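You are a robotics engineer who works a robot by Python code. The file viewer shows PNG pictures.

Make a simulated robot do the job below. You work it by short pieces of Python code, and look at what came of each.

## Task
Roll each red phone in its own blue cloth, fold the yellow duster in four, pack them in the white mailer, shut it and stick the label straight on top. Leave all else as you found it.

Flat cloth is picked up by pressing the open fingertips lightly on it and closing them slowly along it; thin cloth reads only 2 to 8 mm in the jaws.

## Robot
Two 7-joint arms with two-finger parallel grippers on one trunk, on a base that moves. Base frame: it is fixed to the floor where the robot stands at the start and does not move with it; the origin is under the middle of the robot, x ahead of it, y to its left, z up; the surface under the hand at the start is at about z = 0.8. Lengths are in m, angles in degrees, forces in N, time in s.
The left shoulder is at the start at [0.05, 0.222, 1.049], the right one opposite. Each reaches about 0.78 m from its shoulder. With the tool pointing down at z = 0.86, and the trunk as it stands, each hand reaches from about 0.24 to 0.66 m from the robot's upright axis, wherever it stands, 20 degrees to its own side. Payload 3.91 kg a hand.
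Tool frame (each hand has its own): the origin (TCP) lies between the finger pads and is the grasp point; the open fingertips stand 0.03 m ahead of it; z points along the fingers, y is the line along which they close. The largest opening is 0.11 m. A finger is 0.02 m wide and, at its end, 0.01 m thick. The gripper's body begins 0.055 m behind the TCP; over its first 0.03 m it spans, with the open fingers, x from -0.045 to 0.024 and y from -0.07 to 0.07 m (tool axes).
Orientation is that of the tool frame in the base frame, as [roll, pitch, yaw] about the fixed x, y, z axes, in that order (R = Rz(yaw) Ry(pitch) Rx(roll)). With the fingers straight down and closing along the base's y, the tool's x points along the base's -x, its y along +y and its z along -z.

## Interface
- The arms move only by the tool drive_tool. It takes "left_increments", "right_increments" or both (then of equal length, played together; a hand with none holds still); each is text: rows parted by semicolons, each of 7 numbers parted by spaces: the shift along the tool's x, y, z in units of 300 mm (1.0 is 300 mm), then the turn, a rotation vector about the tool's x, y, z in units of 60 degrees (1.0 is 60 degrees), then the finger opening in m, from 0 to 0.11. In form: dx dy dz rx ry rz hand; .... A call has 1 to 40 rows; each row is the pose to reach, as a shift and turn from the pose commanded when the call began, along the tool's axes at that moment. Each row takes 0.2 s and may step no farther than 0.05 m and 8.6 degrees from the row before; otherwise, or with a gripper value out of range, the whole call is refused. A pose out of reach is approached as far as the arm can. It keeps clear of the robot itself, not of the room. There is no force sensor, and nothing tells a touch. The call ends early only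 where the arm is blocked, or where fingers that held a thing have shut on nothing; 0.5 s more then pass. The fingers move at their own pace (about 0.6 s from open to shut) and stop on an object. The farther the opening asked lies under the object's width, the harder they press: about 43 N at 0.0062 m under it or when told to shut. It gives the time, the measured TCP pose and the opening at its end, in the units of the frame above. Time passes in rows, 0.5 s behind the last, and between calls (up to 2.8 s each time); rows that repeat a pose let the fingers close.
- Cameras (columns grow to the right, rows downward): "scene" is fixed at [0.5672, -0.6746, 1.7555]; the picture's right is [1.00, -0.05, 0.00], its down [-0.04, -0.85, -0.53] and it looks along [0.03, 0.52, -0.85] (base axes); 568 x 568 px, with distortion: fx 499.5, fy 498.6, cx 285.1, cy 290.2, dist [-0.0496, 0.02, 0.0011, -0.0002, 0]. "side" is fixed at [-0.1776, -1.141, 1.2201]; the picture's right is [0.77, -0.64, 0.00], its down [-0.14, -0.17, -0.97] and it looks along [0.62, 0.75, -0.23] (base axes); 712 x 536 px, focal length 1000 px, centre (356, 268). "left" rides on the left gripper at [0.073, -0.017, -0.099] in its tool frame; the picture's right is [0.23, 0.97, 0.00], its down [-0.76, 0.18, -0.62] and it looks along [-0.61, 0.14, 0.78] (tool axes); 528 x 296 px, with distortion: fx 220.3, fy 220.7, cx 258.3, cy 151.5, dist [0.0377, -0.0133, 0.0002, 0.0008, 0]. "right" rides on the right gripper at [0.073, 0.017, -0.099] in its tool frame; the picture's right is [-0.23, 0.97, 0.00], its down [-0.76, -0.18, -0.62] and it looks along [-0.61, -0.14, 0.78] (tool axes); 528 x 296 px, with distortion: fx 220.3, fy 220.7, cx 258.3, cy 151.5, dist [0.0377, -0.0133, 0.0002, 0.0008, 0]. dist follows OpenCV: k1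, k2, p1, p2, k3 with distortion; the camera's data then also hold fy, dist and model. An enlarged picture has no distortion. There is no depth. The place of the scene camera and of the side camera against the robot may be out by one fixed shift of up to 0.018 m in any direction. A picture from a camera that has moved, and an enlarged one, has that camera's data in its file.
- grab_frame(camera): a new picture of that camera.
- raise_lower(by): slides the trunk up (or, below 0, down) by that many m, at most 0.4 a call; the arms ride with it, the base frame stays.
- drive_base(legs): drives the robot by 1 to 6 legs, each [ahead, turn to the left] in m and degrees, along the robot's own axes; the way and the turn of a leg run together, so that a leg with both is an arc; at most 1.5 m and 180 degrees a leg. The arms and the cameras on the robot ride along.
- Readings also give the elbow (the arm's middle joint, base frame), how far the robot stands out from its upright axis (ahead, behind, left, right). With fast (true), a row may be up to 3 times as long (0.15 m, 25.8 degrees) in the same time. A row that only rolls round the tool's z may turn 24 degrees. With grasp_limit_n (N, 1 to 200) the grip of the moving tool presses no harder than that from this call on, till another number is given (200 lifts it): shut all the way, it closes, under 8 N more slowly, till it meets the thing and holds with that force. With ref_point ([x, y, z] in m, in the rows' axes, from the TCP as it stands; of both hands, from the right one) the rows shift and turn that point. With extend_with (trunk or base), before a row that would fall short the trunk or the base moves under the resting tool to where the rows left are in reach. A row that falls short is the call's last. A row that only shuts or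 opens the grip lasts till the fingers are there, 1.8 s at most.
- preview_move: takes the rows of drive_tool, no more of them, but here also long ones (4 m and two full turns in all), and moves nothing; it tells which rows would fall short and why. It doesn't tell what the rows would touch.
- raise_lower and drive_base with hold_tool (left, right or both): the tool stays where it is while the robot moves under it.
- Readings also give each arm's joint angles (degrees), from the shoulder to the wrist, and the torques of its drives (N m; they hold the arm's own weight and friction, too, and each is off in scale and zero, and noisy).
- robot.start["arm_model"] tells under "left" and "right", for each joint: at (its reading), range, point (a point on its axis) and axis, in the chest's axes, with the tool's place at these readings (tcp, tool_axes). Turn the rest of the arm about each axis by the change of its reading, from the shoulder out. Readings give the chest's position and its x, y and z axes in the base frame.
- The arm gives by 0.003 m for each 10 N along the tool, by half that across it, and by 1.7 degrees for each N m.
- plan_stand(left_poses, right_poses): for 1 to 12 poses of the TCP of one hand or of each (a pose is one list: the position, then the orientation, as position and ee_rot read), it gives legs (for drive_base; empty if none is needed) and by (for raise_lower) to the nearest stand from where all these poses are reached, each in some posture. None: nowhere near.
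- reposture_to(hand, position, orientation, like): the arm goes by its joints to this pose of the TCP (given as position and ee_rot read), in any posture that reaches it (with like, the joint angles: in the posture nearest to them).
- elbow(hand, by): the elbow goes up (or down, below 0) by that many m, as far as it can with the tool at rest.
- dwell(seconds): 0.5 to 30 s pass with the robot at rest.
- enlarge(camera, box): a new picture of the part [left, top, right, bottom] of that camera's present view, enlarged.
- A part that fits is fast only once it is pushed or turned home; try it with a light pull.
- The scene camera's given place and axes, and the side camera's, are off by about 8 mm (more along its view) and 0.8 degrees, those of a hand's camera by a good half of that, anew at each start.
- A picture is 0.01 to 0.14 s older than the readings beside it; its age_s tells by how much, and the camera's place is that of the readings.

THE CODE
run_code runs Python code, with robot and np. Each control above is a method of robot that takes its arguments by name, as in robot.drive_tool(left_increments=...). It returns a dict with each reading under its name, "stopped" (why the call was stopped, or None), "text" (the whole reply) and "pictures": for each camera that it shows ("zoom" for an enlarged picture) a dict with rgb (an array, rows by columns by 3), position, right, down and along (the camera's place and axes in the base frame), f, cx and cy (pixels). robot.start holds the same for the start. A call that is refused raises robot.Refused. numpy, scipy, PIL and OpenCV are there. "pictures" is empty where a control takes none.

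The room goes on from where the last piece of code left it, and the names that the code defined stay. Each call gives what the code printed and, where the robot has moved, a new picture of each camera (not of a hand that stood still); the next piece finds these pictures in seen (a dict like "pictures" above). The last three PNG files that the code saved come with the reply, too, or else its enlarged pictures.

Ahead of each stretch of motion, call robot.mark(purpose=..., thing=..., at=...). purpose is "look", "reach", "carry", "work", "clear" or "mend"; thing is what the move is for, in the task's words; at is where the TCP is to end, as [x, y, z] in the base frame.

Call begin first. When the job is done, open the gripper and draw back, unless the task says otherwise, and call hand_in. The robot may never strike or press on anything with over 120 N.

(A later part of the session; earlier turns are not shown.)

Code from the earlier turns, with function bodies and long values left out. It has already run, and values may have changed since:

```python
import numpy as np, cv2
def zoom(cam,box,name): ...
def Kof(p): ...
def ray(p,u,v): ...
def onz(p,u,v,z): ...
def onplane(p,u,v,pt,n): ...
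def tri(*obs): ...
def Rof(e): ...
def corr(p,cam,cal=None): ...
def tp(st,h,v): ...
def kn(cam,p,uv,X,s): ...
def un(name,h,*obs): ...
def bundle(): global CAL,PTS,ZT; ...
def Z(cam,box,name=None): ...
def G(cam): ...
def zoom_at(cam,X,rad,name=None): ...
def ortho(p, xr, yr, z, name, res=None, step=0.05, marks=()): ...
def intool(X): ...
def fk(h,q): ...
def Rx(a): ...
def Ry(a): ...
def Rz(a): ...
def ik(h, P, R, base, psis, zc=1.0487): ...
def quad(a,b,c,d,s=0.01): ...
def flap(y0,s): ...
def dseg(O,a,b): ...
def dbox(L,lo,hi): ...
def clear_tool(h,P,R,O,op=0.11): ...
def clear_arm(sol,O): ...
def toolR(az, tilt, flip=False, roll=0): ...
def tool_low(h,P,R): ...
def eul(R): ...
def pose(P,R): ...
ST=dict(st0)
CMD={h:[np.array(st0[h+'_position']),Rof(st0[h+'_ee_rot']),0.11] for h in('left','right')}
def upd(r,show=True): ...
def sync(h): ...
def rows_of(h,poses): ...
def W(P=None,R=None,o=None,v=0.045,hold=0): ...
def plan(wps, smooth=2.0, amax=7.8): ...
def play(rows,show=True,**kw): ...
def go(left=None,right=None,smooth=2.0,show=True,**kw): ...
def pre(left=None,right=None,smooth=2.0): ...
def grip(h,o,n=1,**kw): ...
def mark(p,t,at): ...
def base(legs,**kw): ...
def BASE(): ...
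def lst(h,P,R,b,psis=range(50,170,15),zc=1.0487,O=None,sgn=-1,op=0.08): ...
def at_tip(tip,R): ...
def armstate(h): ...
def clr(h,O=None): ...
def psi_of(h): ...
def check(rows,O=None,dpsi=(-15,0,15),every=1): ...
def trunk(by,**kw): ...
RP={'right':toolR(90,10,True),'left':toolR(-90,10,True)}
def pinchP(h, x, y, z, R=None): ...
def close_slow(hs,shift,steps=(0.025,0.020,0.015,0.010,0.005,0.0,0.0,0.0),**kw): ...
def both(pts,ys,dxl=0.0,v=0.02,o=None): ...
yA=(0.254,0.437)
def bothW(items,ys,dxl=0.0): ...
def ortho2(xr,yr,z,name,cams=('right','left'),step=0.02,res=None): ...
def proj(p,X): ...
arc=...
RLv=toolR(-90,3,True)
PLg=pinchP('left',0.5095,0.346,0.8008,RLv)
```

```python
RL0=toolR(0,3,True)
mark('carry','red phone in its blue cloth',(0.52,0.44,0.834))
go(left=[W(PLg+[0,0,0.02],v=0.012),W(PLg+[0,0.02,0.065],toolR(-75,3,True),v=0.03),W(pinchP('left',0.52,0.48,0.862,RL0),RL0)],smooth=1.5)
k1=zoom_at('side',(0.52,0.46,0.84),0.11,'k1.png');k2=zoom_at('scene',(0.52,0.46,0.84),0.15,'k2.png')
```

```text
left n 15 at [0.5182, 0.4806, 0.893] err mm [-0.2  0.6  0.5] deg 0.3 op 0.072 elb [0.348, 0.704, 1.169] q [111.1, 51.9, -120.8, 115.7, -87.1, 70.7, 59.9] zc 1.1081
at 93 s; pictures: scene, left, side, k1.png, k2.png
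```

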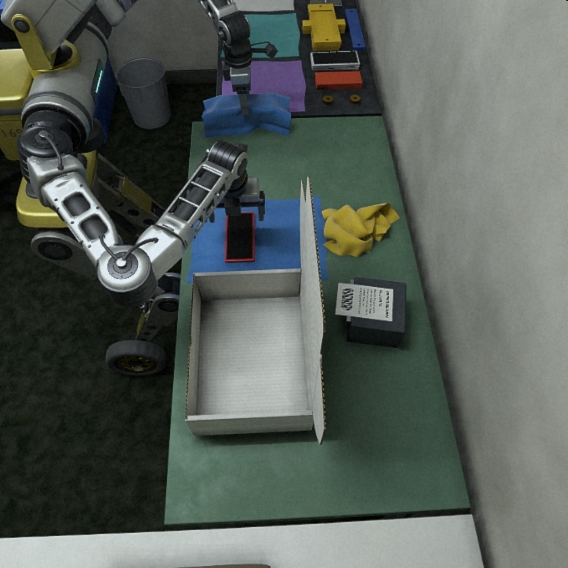

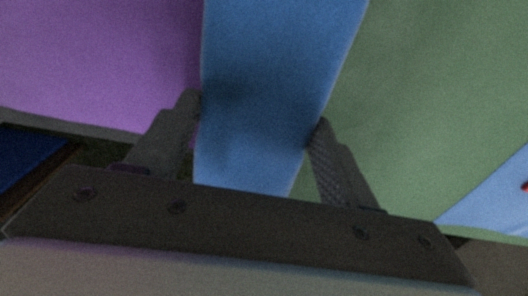

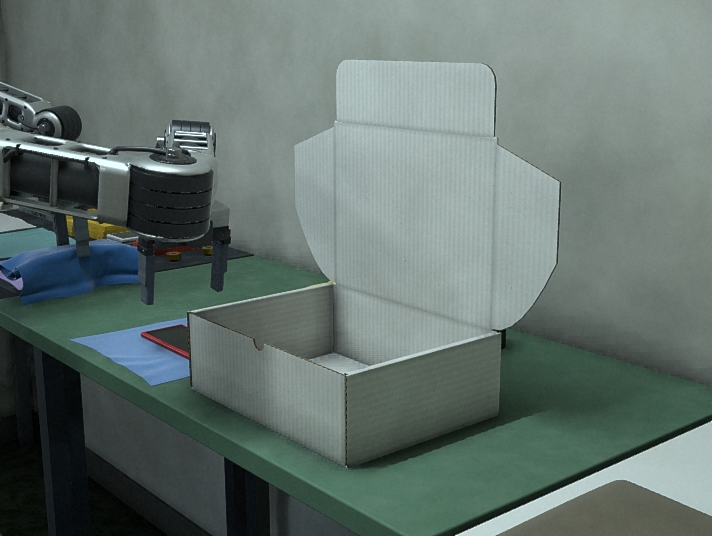

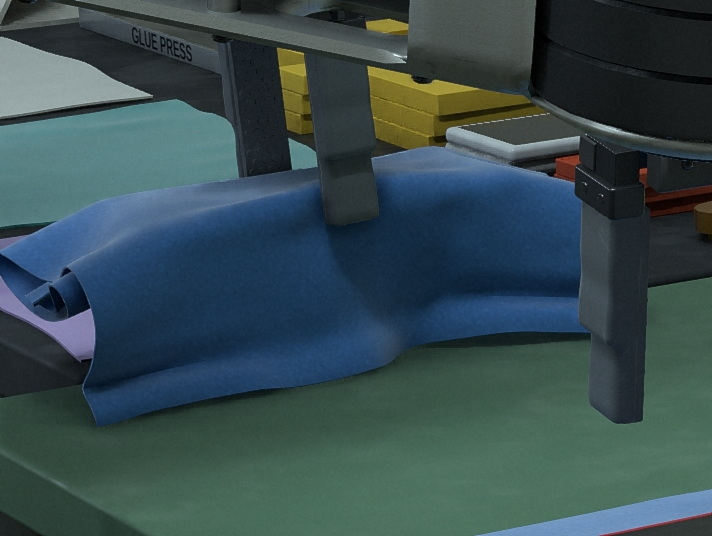

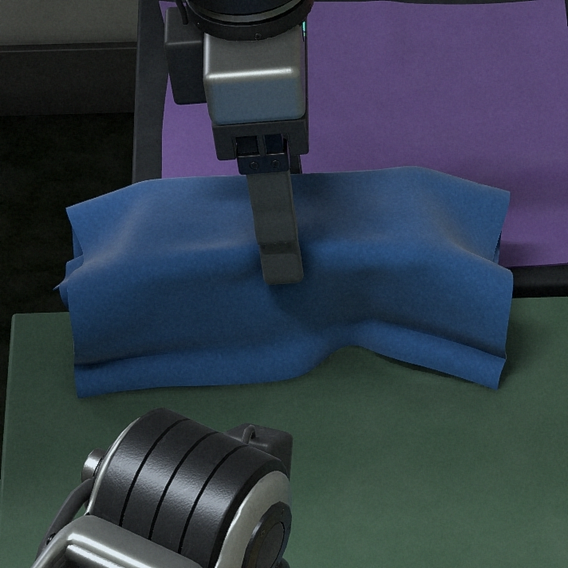

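```python
def LP(y,hh,x=0.52): return pinchP('left',x,y,0.8015+hh,RL0)
mark('work','red phone in its blue cloth',LP(0.44,0.002))
go(left=[W(LP(0.512,0.061),v=0.025),W(LP(0.510,0.047),v=0.015),W(LP(0.487,0.035),v=0.018),W(LP(0.462,0.022),v=0.018),W(LP(0.446,0.010),v=0.015),W(LP(0.441,0.002),v=0.008)],smooth=1.0)
k1=zoom_at('side',(0.52,0.44,0.81),0.11,'k1.png');k2=zoom_at('scene',(0.52,0.44,0.81),0.15,'k2.png')
```

```text
left n 9 at [0.5184, 0.4417, 0.8347] err mm [-0.   0.7  0.7] deg 0.1 op 0.072 elb [0.386, 0.673, 1.147] q [102.1, 43.4, -122.0, 112.8, -93.9, 63.6, 67.9] zc 1.1092
at 95 s; pictures: scene, left, side, k1.png, k2.png
```

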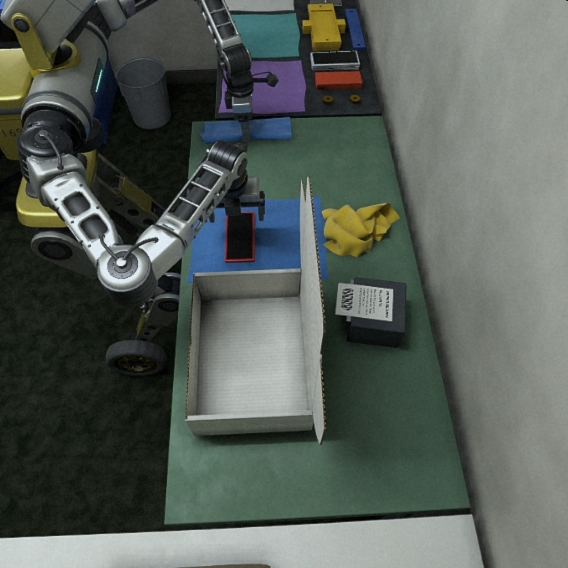

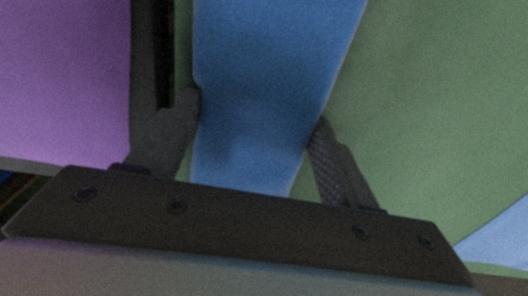

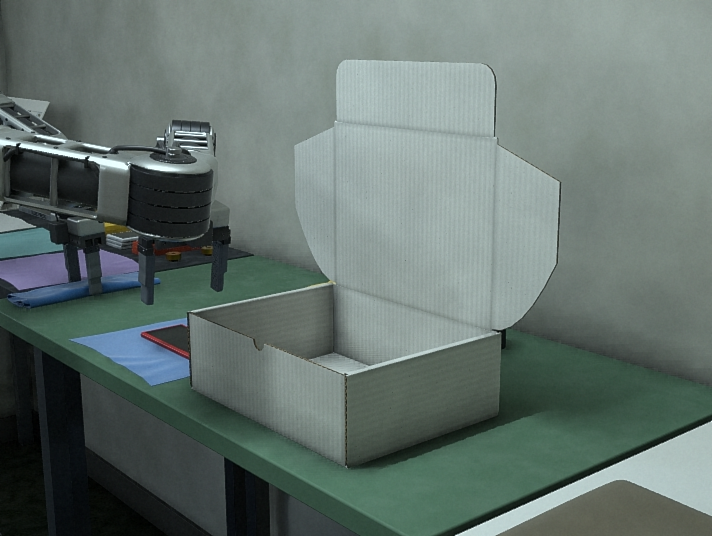

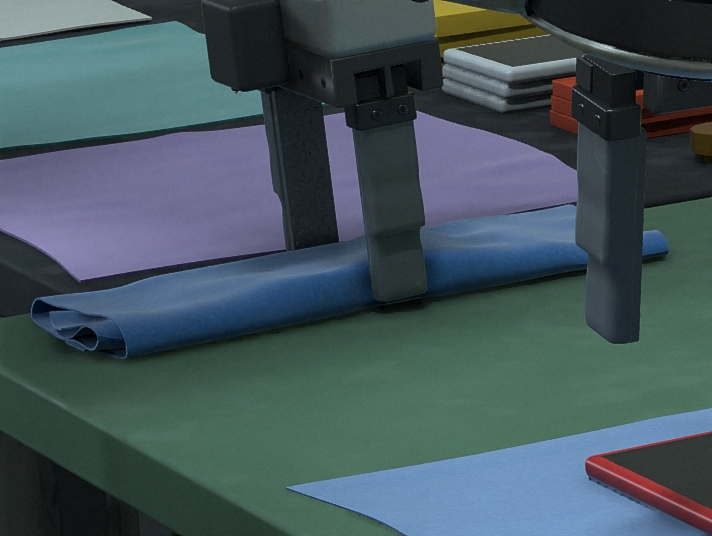

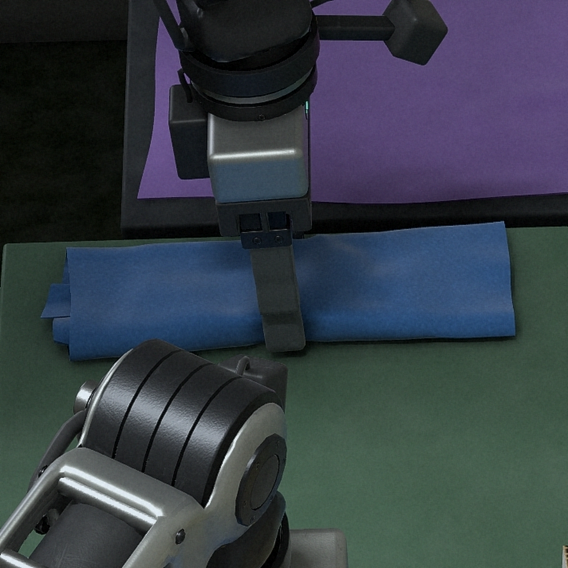

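```python
Pl=CMD['left'][0];Pd=pinchP('right',0.535,0.170,0.7985)
mark('reach','blue cloth',Pd)
go(left=[W(o=0.094,hold=2),W(Pl+[0,0,0.04],v=0.02),W((0.48,0.50,0.90),toolR(-45,6,True),0.06),W(pinchP('left',0.43,0.55,0.87),RP['left'],0.03),W()],
   right=[W(),W(Pd+[-0.01,-0.05,0.06],o=0.11),W(Pd+[0,0,0.025]),W(Pd+[0,0,0.006],v=0.012),W(Pd,v=0.004)],smooth=1.2,grasp_limit_n=200)
mark('work','blue cloth',Pd+[0,0.155,0])
go(right=[W(Pd+[0,0.06,0],v=0.015)],smooth=1.0)
ortho2((0.36,0.76),(-0.1,0.5),0.802,'o1.png',cams=('right','scene'),step=0.05,res=0.001)
```

```text
left n 19 at [0.4301, 0.5557, 0.902] err mm [0.1 0.5 0.7] deg 0.1 op 0.0304 elb [0.2101, 0.773, 1.12] q [112.7, 83.6, -118.3, 128.7, -84.2, 77.1, -47.1] zc 1.1089
right n 19 at [0.5346, 0.1646, 0.8322] err mm [-0.4 -0.2  2.4] deg 0.3 op 0.11 elb [0.403, -0.126, 1.024] q [69.5, 36.9, -81.5, 104.3, -102.6, 80.7, -23.8] zc 1.1089
right n 5 at [0.535, 0.2244, 0.8322] err mm [ 0.  -0.4  2.4] deg 0.1 op 0.1098 elb [0.428, -0.076, 1.018] q [70.3, 26.1, -82.5, 99.0, -104.5, 82.0, -18.3] zc 1.1088
at 100 s; pictures: scene, right, left, side, o1.png
```

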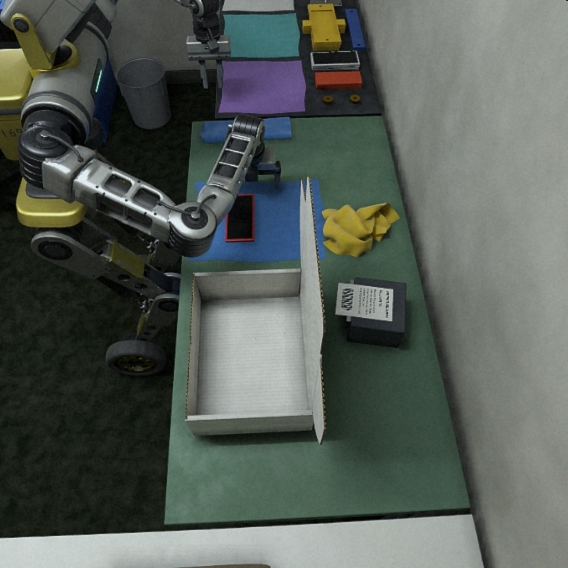

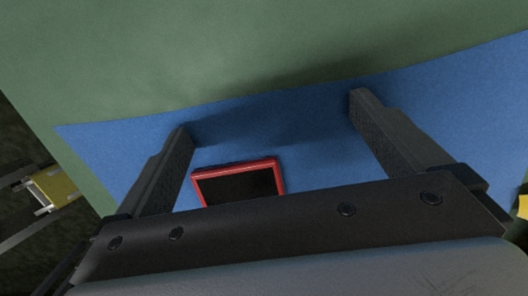

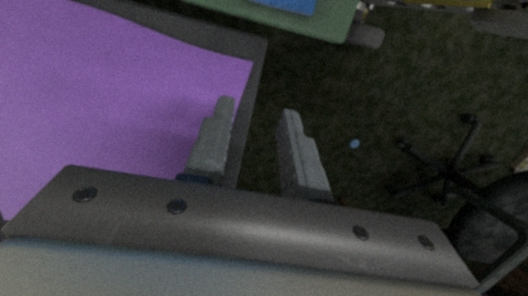

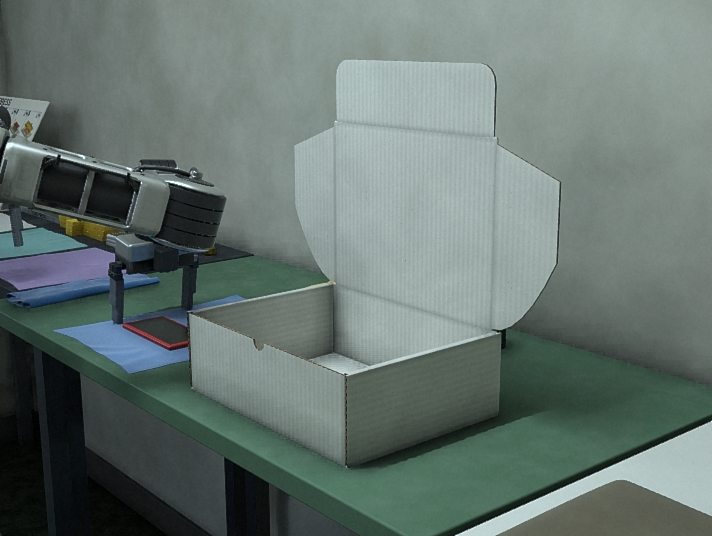

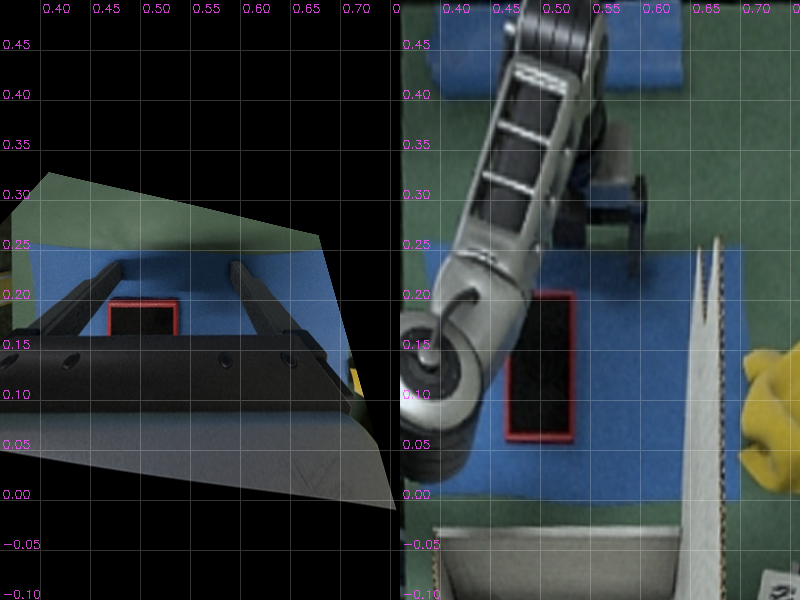

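```python
go(right=[W(Pd+[0,0.16,0],v=0.022)],smooth=1.0)
yB=(0.136,0.319)
PR_=pinchP('right',0.409,yB[0],0.818);PL_=pinchP('left',0.409,yB[1],0.818)
mark('reach','blue cloth',PR_)
rows=pre(right=[W(Pd+[0,0.16,0.025],v=0.015),W(pinchP('right',0.46,0.20,0.845),o=0.04),W(PR_+[0.005,0.005,0.012],o=0.029),W(PR_,v=0.02)],
         left=[W(),W(pinchP('left',0.42,0.43,0.865)),W(PL_+[0,0.015,0.02],o=0.029),W(PL_,v=0.02)],smooth=1.5)
play(rows);clr('right')
ortho2((0.34,0.58),(0.08,0.38),0.801,'o1.png',res=0.0005)
```

```text
right n 6 at [0.5348, 0.3239, 0.8321] err mm [-0.2 -0.9  2.3] deg 0.1 op 0.1098 elb [0.449, 0.016, 1.016] q [71.5, 7.9, -83.8, 85.2, -106.2, 82.3, -13.7] zc 1.1088
rows 11 every row is in reach
left n 11 at [0.4093, 0.3242, 0.8492] err mm [ 0.3 -0.  -0.1] deg 0.2 op 0.0304 elb [0.421, 0.622, 1.151] q [101.1, 31.5, -117.8, 129.8, -98.2, 57.3, 7.8] zc 1.1088
right n 11 at [0.4085, 0.131, 0.8497] err mm [-0.5  0.2  0.4] deg 0.3 op 0.0298 elb [0.351, -0.185, 1.029] q [65.6, 51.8, -81.6, 135.1, -106.6, 82.7, -7.9] zc 1.1088
right clear {'body': 0.188, 'side': 0.156, 'cam': 0.27, 'fl': 0.177, 'fing': 0.206, 'up': 0.081, 'fore': 0.093, 'drum': 0.19}
at 104 s; pictures: scene, right, left, side, o1.png
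```

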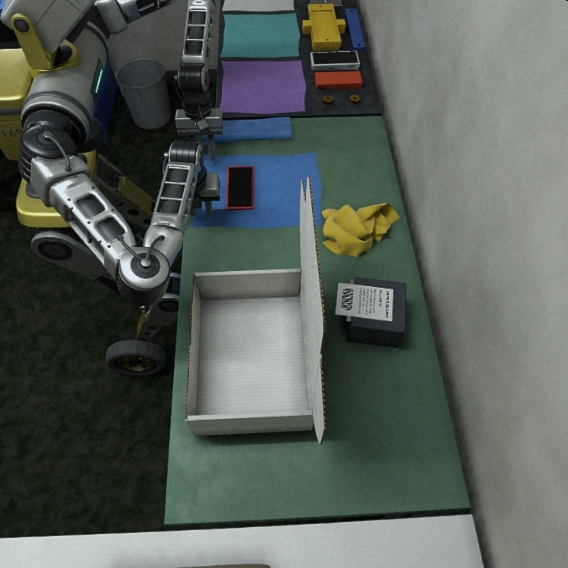

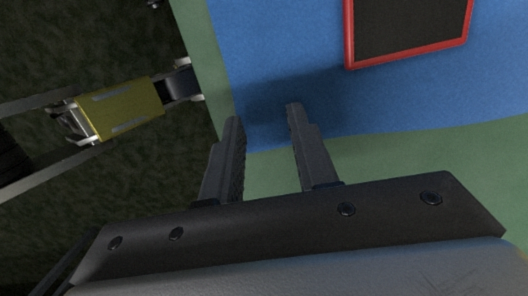

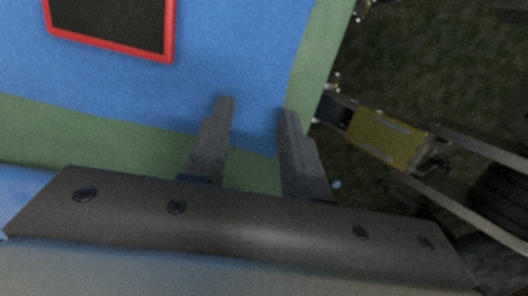

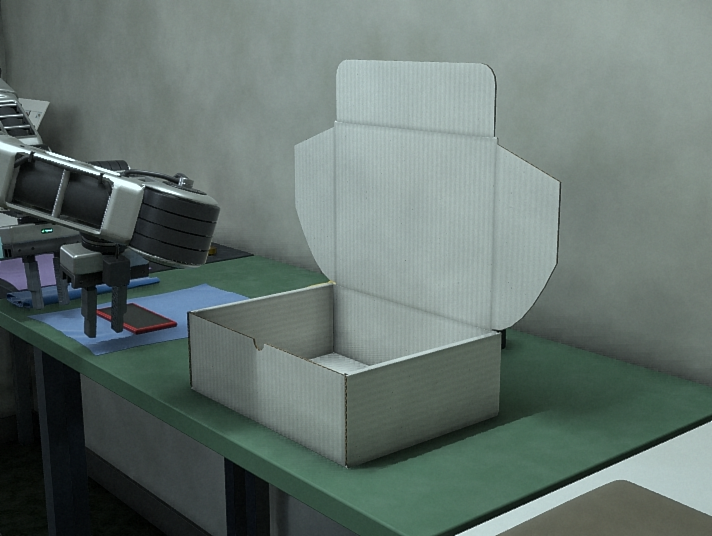

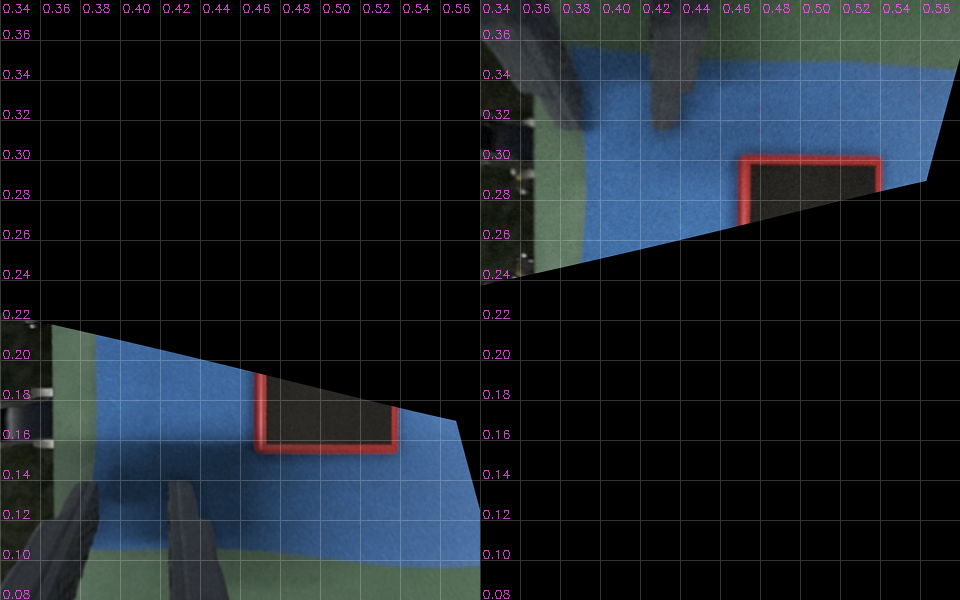

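```python
PR_=pinchP('right',0.4015,yB[0],0.7990);PL_=pinchP('left',0.4055,yB[1],0.7990)
mark('reach','blue cloth',PR_)
go(right=[W(PR_+[0,0,0.005],v=0.012),W(PR_,v=0.003)],left=[W(PL_+[0,0,0.005],v=0.012),W(PL_,v=0.003)],smooth=1.0,grasp_limit_n=25)
close_slow(['left','right'],(0.008,0,0),steps=(0.024,0.019,0.014,0.009,0.004,0.0,0.0,0.0))
k1=zoom_at('side',(0.42,0.19,0.81),0.06,'k1.png')
```

```text
left n 4 at [0.4053, 0.3244, 0.8323] err mm [-0.2  0.2  2. ] deg 0.2 op 0.0274 elb [0.424, 0.619, 1.139] q [98.6, 30.9, -119.3, 129.5, -102.1, 56.4, 9.3] zc 1.1089
right n 4 at [0.4014, 0.1307, 0.8322] err mm [-0.1 -0.1  1.9] deg 0.2 op 0.027 elb [0.346, -0.186, 1.021] q [63.0, 52.1, -83.4, 135.4, -110.7, 81.0, -7.6] zc 1.1089
left n 8 at [0.4128, 0.3242, 0.8323] err mm [-0.7 -0.   2. ] deg 0.4 op 0.0018 elb [0.424, 0.621, 1.138] q [98.5, 31.3, -119.0, 128.0, -100.8, 56.0, 7.0] zc 1.1088
right n 8 at [0.4084, 0.1315, 0.8323] err mm [-1.1  0.7  2. ] deg 0.2 op 0.0018 elb [0.349, -0.184, 1.021] q [63.3, 51.6, -83.1, 134.1, -110.3, 81.1, -8.2] zc 1.1088
at 108 s; pictures: scene, right, left, side, k1.png
```

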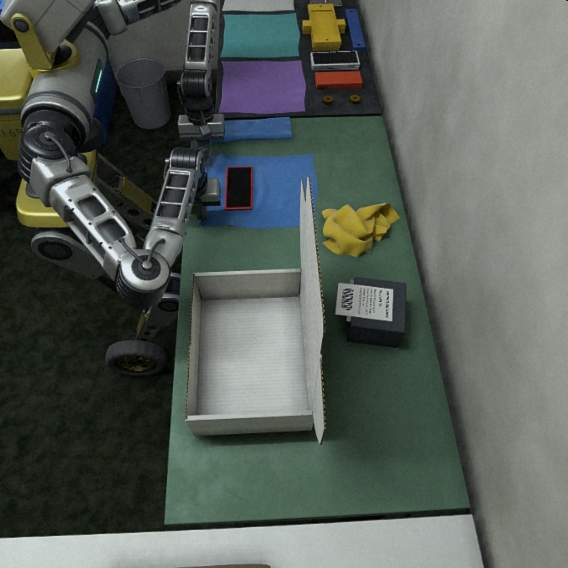

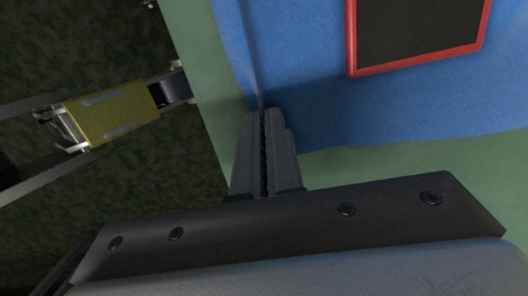

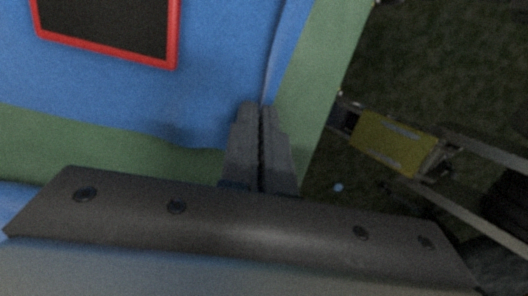

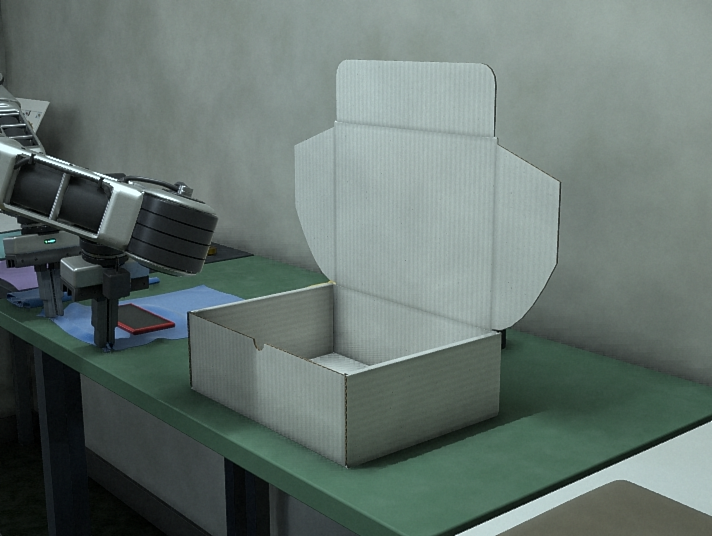

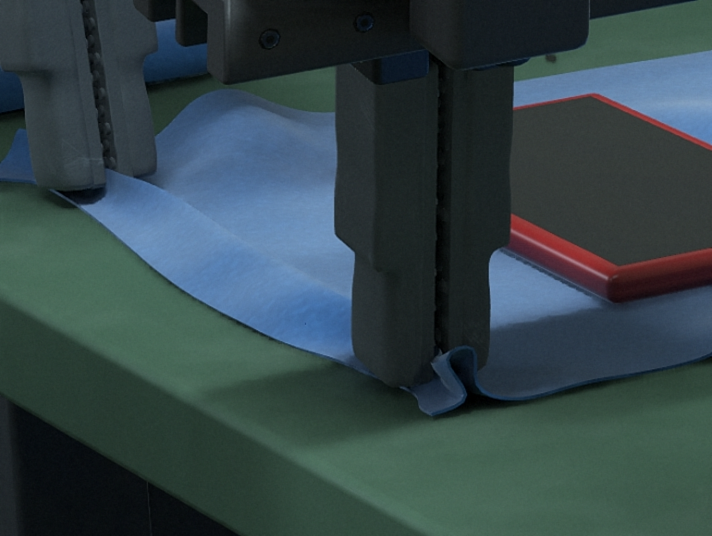

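```python
mark('work','blue cloth',pinchP('right',0.514,yB[0],0.812))
go(**both([(0.413,0.820),(0.437,0.846),(0.468,0.856),(0.498,0.843),(0.514,0.818),(0.517,0.810)],yB,0.002,v=0.02),smooth=1.5)
mark('reach','blue cloth',pinchP('right',0.68,yB[0],0.818))
rows=plan(bothW([(0.524,0.810,0.028,0.008,3),(0.55,0.816,0.028,0.02,0),(0.60,0.835,0.028,0.035,0),(0.665,0.822,0.028,0.035,0)],yB,0.002),1.0)
check({'right':rows['right'][-2:]},dpsi=(-10,0))
play(rows);clr('right')
ortho2((0.44,0.76),(0.06,0.38),0.801,'o1.png',res=0.0006)
k1=zoom_at('side',(0.50,0.22,0.81),0.08,'k1.png')
```

```text
left n 10 at [0.5186, 0.3247, 0.842] err mm [-0.4  0.5  0.7] deg 0.2 op 0.0018 elb [0.429, 0.611, 1.136] q [97.7, 29.2, -114.7, 106.1, -86.1, 58.2, -16.6] zc 1.1086
right n 10 at [0.5165, 0.1307, 0.8417] err mm [-0.5 -0.1  0.4] deg 0.2 op 0.0018 elb [0.381, -0.158, 1.031] q [69.0, 44.4, -80.1, 111.2, -101.6, 81.4, -24.3] zc 1.1086
r 0 [0.649 0.131 0.857] fl 0.072 low 0.106  | fore 0.036 | fore 0.034 [ 77.  29. -80.  75. -95.  83. -46.]
r 1 [0.665 0.131 0.853] fl 0.074 low 0.103  | fore 0.031 | fore 0.029 [ 77.  27. -81.  69. -95.  82. -49.]
right n 9 at [0.6644, 0.1308, 0.854] err mm [-0.6  0.   0.7] deg 0.2 op 0.0276 elb [0.435, -0.078, 1.044] q [75.5, 26.4, -77.8, 68.6, -96.4, 83.7, -49.1] zc 1.1087
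left n 9 at [0.6667, 0.325, 0.8537] err mm [-0.3  0.8  0.4] deg 0.3 op 0.0276 elb [0.454, 0.542, 1.111] q [91.6, 15.2, -108.0, 61.9, -72.2, 68.2, -47.8] zc 1.1087
right clear {'body': 0.107, 'side': 0.076, 'cam': 0.185, 'fl': 0.074, 'fing': 0.151, 'up': 0.082, 'fore': 0.029, 'drum': 0.059}
at 113 s; pictures: scene, right, left, side, o1.png, k1.png
```

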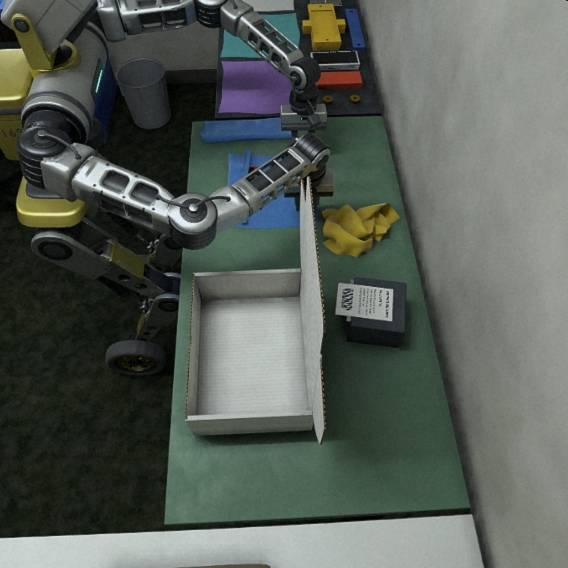

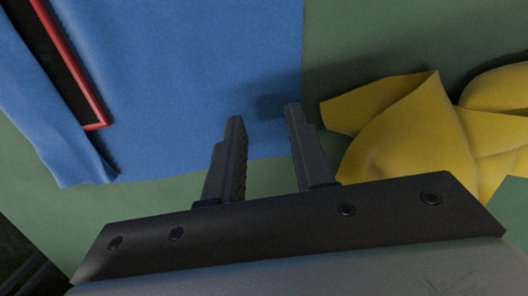

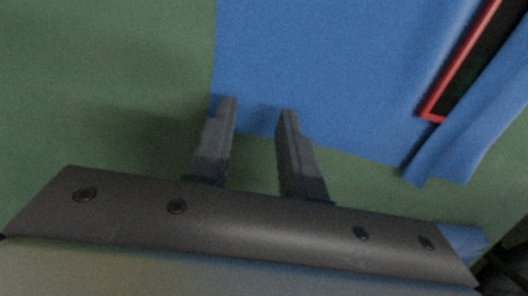

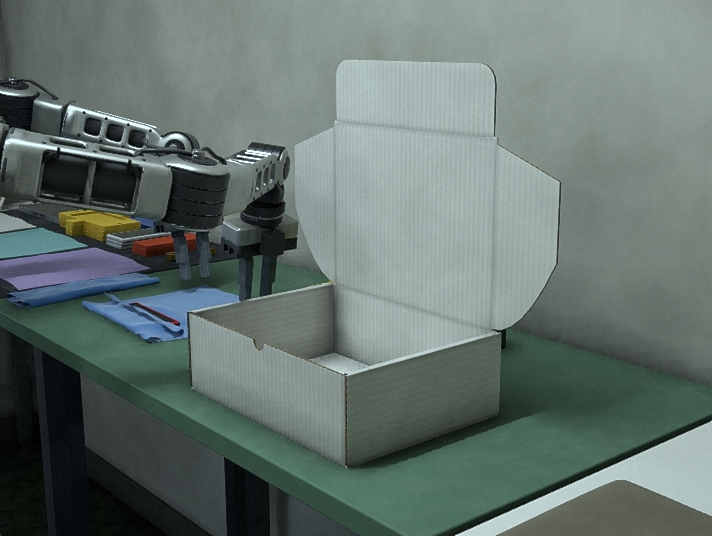

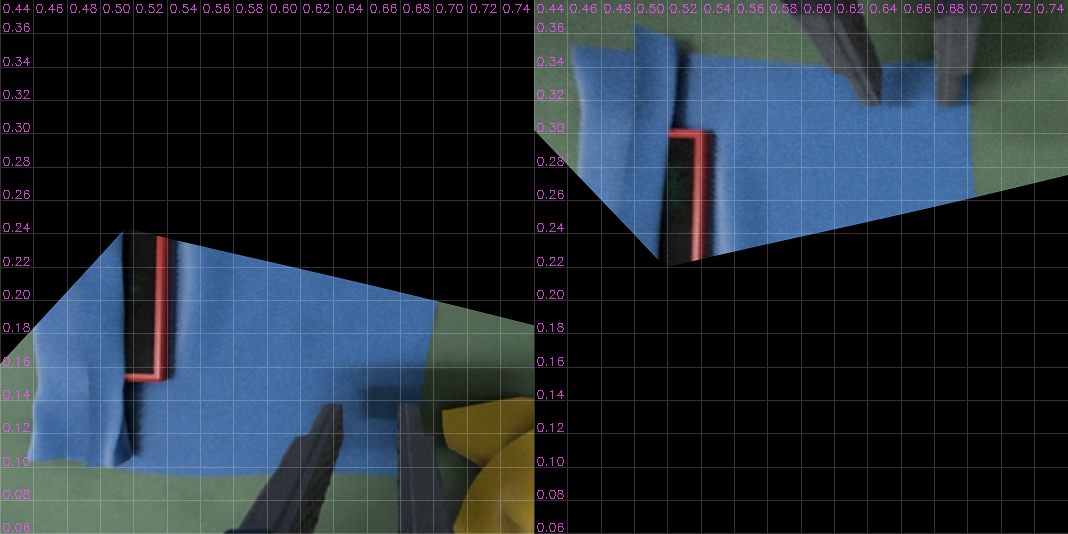

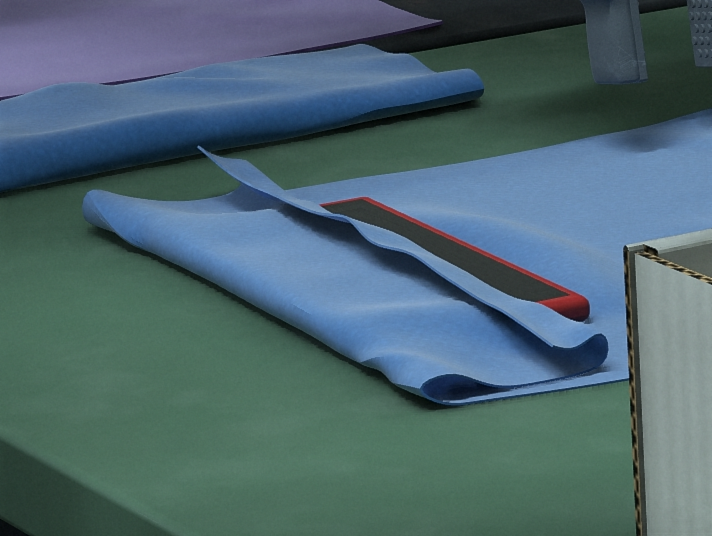

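```python
yB=(0.139,0.319)
PR_=pinchP('right',0.6765,yB[0],0.7992);PL_=pinchP('left',0.6845,yB[1],0.7992)
mark('reach','blue cloth',PR_)
go(right=[W(PR_+[0,0,0.006],v=0.012),W(PR_,v=0.0035)],left=[W(PL_+[0,0,0.006],v=0.012),W(PL_,v=0.0035)],smooth=1.0);clr('right')
close_slow(['left','right'],(-0.006,0,0),steps=(0.023,0.018,0.013,0.008,0.003,0.0,0.0,0.0))
```

```text
left n 5 at [0.6843, 0.3245, 0.8323] err mm [-0.2  0.3  1.8] deg 0.3 op 0.0276 elb [0.458, 0.521, 1.092] q [88.0, 11.3, -107.6, 52.6, -71.9, 68.1, -52.9] zc 1.1088
right n 5 at [0.676, 0.134, 0.8324] err mm [-0.5  0.2  1.9] deg 0.3 op 0.0276 elb [0.439, -0.063, 1.036] q [74.1, 23.5, -78.5, 62.7, -97.3, 81.3, -52.0] zc 1.1088
right clear {'body': 0.12, 'side': 0.091, 'cam': 0.193, 'fl': 0.08, 'fing': 0.165, 'up': 0.077, 'fore': 0.03, 'drum': 0.065}
left n 8 at [0.679, 0.3247, 0.8322] err mm [0.5 0.5 1.7] deg 0.2 op 0.0018 elb [0.457, 0.525, 1.094] q [88.4, 12.0, -108.0, 54.7, -72.4, 68.0, -51.5] zc 1.1087
right n 8 at [0.6703, 0.134, 0.8324] err mm [-0.2  0.2  1.9] deg 0.1 op 0.0018 elb [0.437, -0.067, 1.035] q [74.0, 24.3, -78.6, 64.7, -97.4, 81.6, -51.1] zc 1.1087
at 116 s; pictures: scene, right, left, side
```

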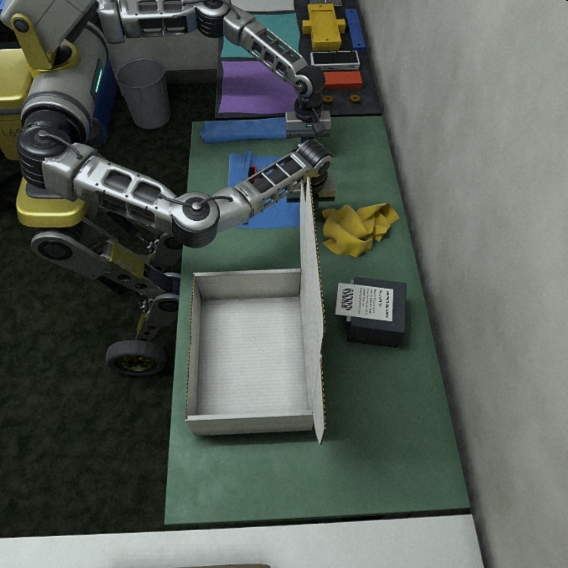

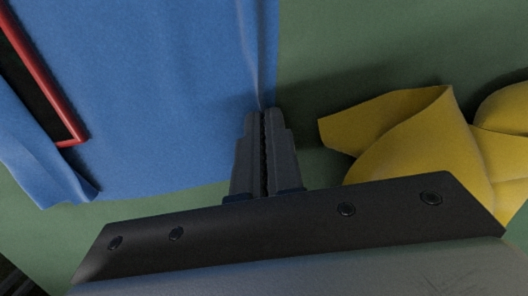

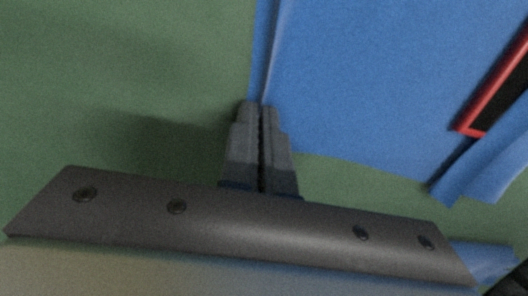

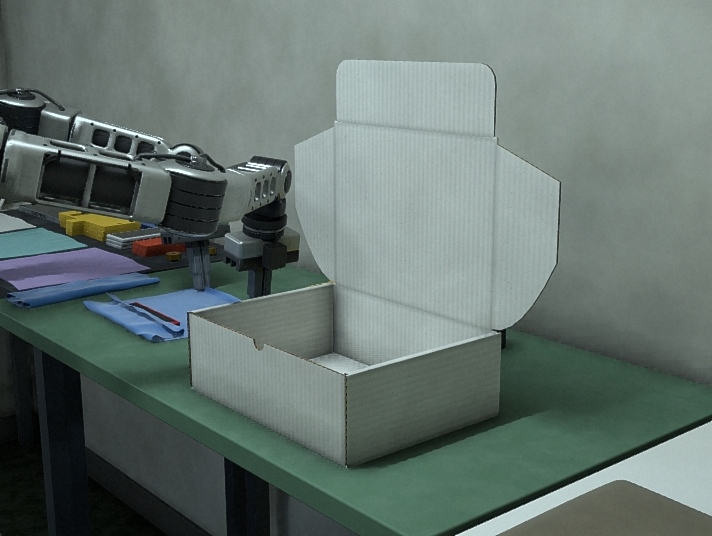

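```python
def both2(pts,ys,dxs,v=0.03):
    return dict(right=[W(pinchP('right',x,ys[0],z),v=v) for x,z in pts],left=[W(pinchP('left',x+d,ys[1],z),v=v) for (x,z),d in zip(pts,dxs)])
arc=[(0.542+0.126*np.cos(np.radians(a)),0.802+0.126*np.sin(np.radians(a))) for a in(18,40,65,90)]+[(0.541+0.117*np.cos(np.radians(a)),0.811+0.117*np.sin(np.radians(a))) for a in(115,140,160,176)]+[(0.426,0.807)]
mark('work','blue cloth',pinchP('right',0.426,yB[0],0.807))
go(**both2(arc,yB,np.linspace(0.008,0.002,len(arc))),smooth=1.5)
RRv=toolR(90,3,True);PRg=pinchP('right',0.506,0.227,0.8008,RRv)
mark('reach','red phone in its blue cloth',PRg)
go(right=[W(CMD['right'][0]+[-0.004,0,0],o=0.022,hold=3),W(CMD['right'][0]+[-0.008,0,0.035],v=0.025),W(PRg+[-0.02,-0.04,0.05],RRv,0.09),W(PRg+[0,0,0.035],o=0.102)],
   left=[W(CMD['left'][0]+[-0.004,0,0],o=0.022,hold=3),W(CMD['left'][0]+[-0.008,0,0.035],v=0.025),W(pinchP('left',0.46,0.44,0.89),o=0.04),W(pinchP('left',0.48,0.48,0.90),o=0.04)],smooth=1.5,grasp_limit_n=200)
ortho2((0.38,0.62),(0.06,0.40),0.806,'o1.png',cams=('right','scene'),res=0.0006)
k1=zoom_at('side',(0.49,0.22,0.81),0.08,'k1.png')
```

```text
left n 15 at [0.428, 0.3243, 0.8384] err mm [0.  0.1 0.1] deg 0.2 op 0.0018 elb [0.424, 0.619, 1.147] q [100.4, 30.8, -119.1, 125.6, -97.5, 55.8, 3.9] zc 1.1084
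right n 15 at [0.4255, 0.1341, 0.8384] err mm [-0.5  0.3  0.1] deg 0.1 op 0.0018 elb [0.357, -0.179, 1.026] q [65.8, 50.1, -82.9, 130.9, -107.5, 81.4, -9.9] zc 1.1084
left n 10 at [0.4801, 0.486, 0.932] err mm [0.1 0.8 0.7] deg 0.2 op 0.0384 elb [0.298, 0.74, 1.161] q [114.4, 63.9, -116.1, 121.8, -77.0, 72.9, -37.0] zc 1.1084
right n 10 at [0.5054, 0.2252, 0.8664] err mm [-0.6 -0.2  0.1] deg 0.2 op 0.1016 elb [0.439, -0.065, 1.037] q [74.7, 23.7, -82.6, 105.1, -102.6, 91.9, -9.5] zc 1.1084
at 122 s; pictures: scene, right, left, side, o1.png, k1.png
```

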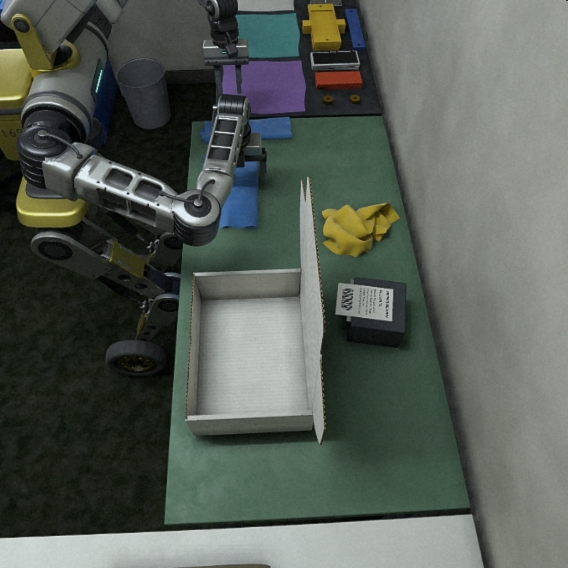

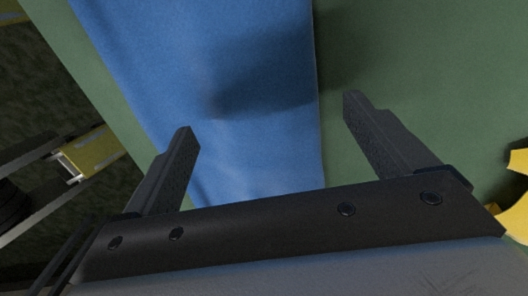

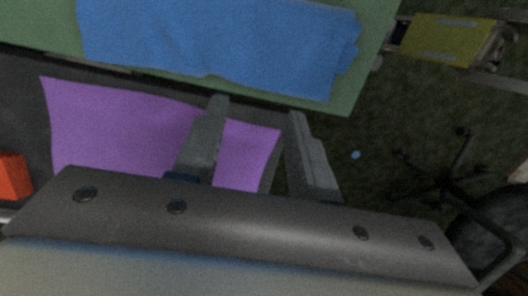

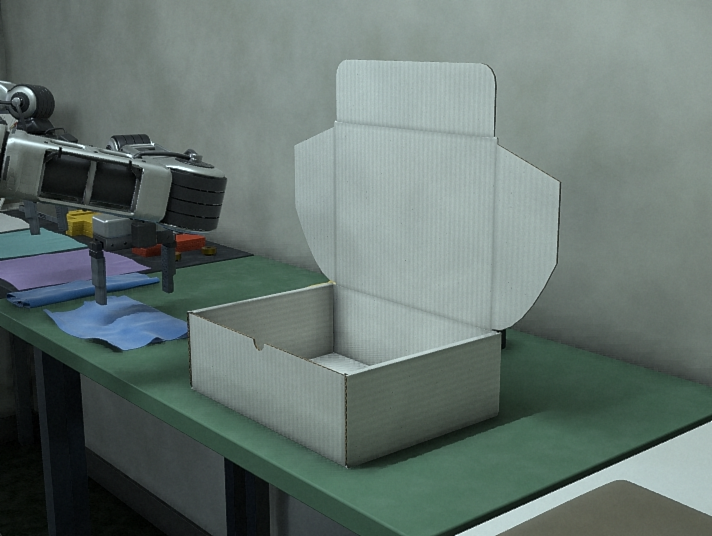

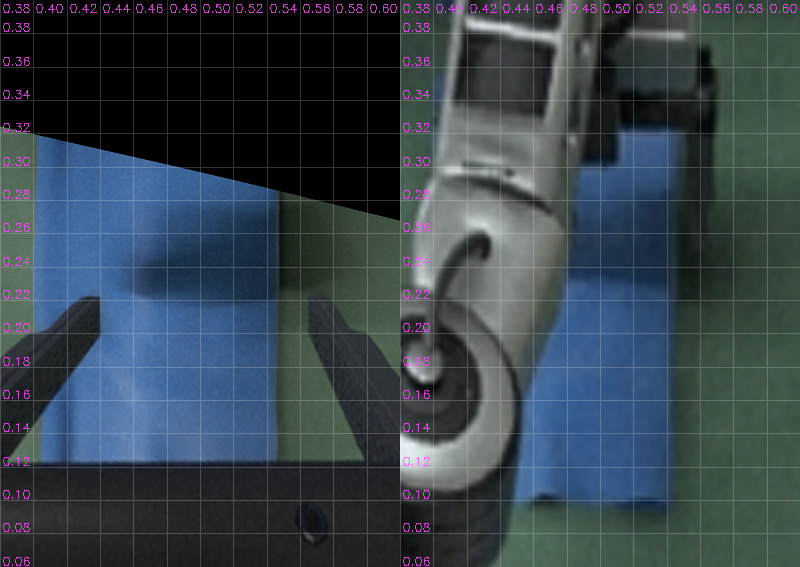

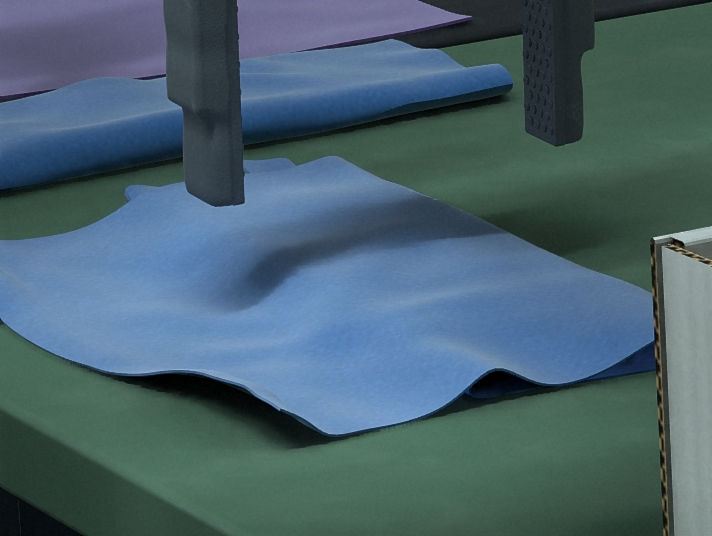

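```python
PRg=pinchP('right',0.507,0.227,0.8008,RRv)
go(right=[W(PRg+[0,0,0.008],v=0.018),W(PRg,v=0.005)],smooth=1.0)
play({'right':[(PRg,RRv,0.092),(PRg,RRv,0.082)]},show=False)
grip('right',0.0,grasp_limit_n=30)
RR180=toolR(180,3,True)
def RPk(y,hh,x=0.51): return pinchP('right',x,y,0.8015+hh,RR180)
mark('carry','red phone in its blue cloth',RPk(-0.012,0.002))
if ST['right_opening']>0.066:
    rows=pre(right=[W(PRg+[0,0,0.02],v=0.012),W(PRg+[0,-0.02,0.07],toolR(105,3,True),v=0.03),W(RPk(0.07,0.068),RR180)],smooth=1.5)
    play(rows);clr('right')
k1=zoom_at('side',(0.51,0.06,0.84),0.11,'k1.png');k2=zoom_at('scene',(0.51,0.06,0.84),0.15,'k2.png')
```

```text
right n 5 at [0.5066, 0.2255, 0.8315] err mm [-0.4  0.1  0.2] deg 0.1 op 0.1016 elb [0.434, -0.064, 1.021] q [71.5, 23.6, -85.1, 103.2, -106.4, 88.3, -10.7] zc 1.1085
right n 1 at [0.5068, 0.2255, 0.8315] err mm [-0.2  0.1  0.2] deg 0.1 op 0.072 elb [0.434, -0.064, 1.021] q [71.5, 23.6, -85.1, 103.1, -106.4, 88.3, -10.8] zc 1.1084
rows 15 every row is in reach
right n 15 at [0.5109, 0.0701, 0.8999] err mm [-0.7  0.1 -0.1] deg 0.1 op 0.072 elb [0.373, -0.177, 1.071] q [78.8, 49.6, -80.0, 113.1, -93.5, 95.4, -116.8] zc 1.1084
right clear {'body': 0.098, 'side': 0.089, 'cam': 0.191, 'fl': 0.105, 'fing': 0.114, 'up': 0.113, 'fore': 0.102, 'drum': 0.082}
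at 129 s; pictures: scene, right, side, k1.png, k2.png
```

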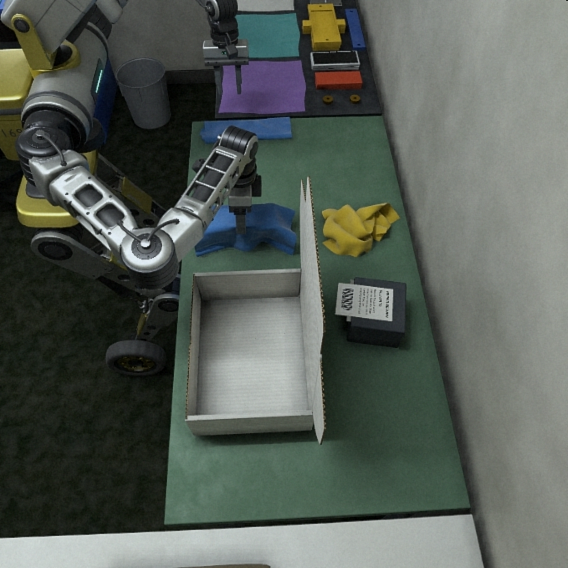

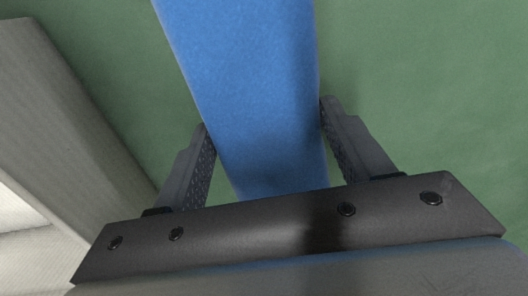

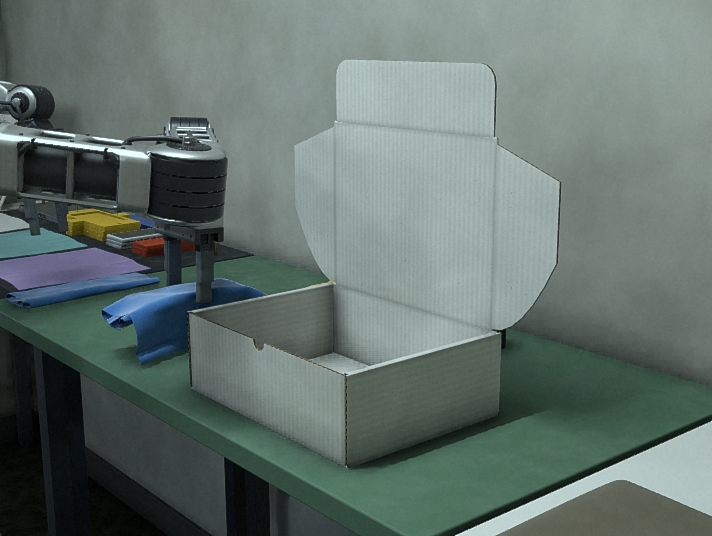

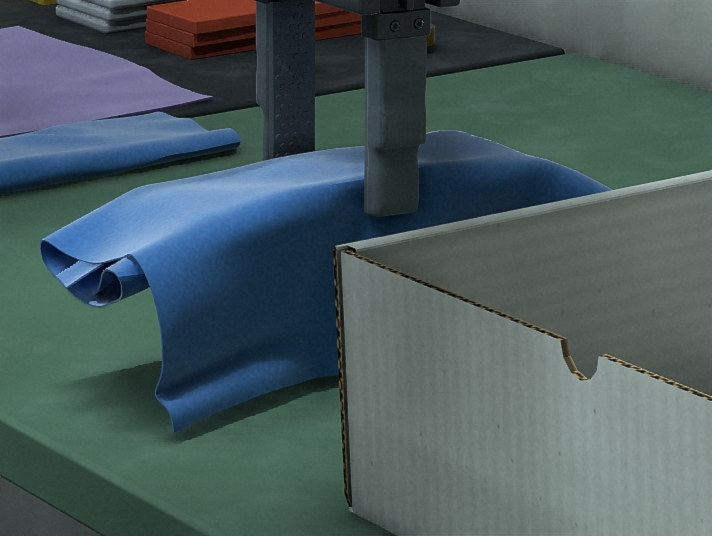

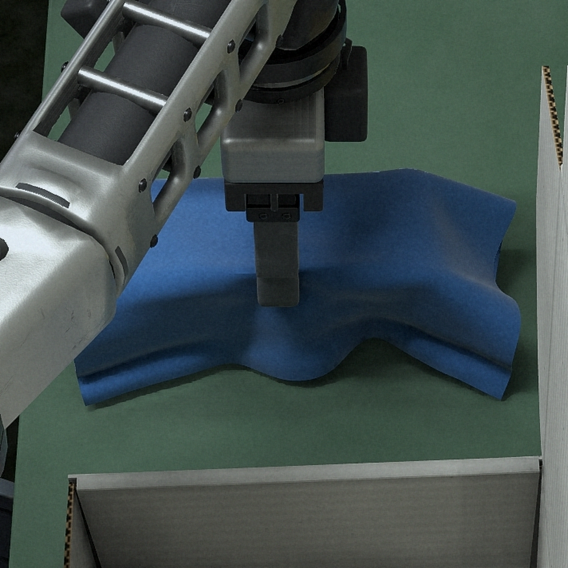

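```python
mark('work','red phone in its blue cloth',RPk(-0.008,0.002))
go(right=[W(RPk(0.069,0.052),v=0.015),W(RPk(0.042,0.038),v=0.018),W(RPk(0.014,0.023),v=0.018),W(RPk(-0.003,0.010),v=0.015),W(RPk(-0.008,0.002),v=0.008)],smooth=1.0);clr('right')
k1=zoom_at('side',(0.45,0.0,0.81),0.08,'k1.png');k2=zoom_at('scene',(0.51,0.0,0.81),0.15,'k2.png')
k3=zoom_at('scene',(0.79,0.085,0.82),0.115,'k3.png')
```

```text
right n 9 at [0.5114, -0.0078, 0.8341] err mm [-0.2  0.2  0.1] deg 0.1 op 0.072 elb [0.323, -0.215, 1.062] q [72.8, 61.1, -85.2, 110.5, -99.2, 85.1, -130.0] zc 1.1078
right clear {'body': 0.016, 'side': 0.066, 'cam': 0.092, 'fl': 0.067, 'fing': 0.036, 'up': 0.123, 'fore': 0.076, 'drum': 0.061}
at 132 s; pictures: scene, right, side, k1.png, k2.png, k3.png
```

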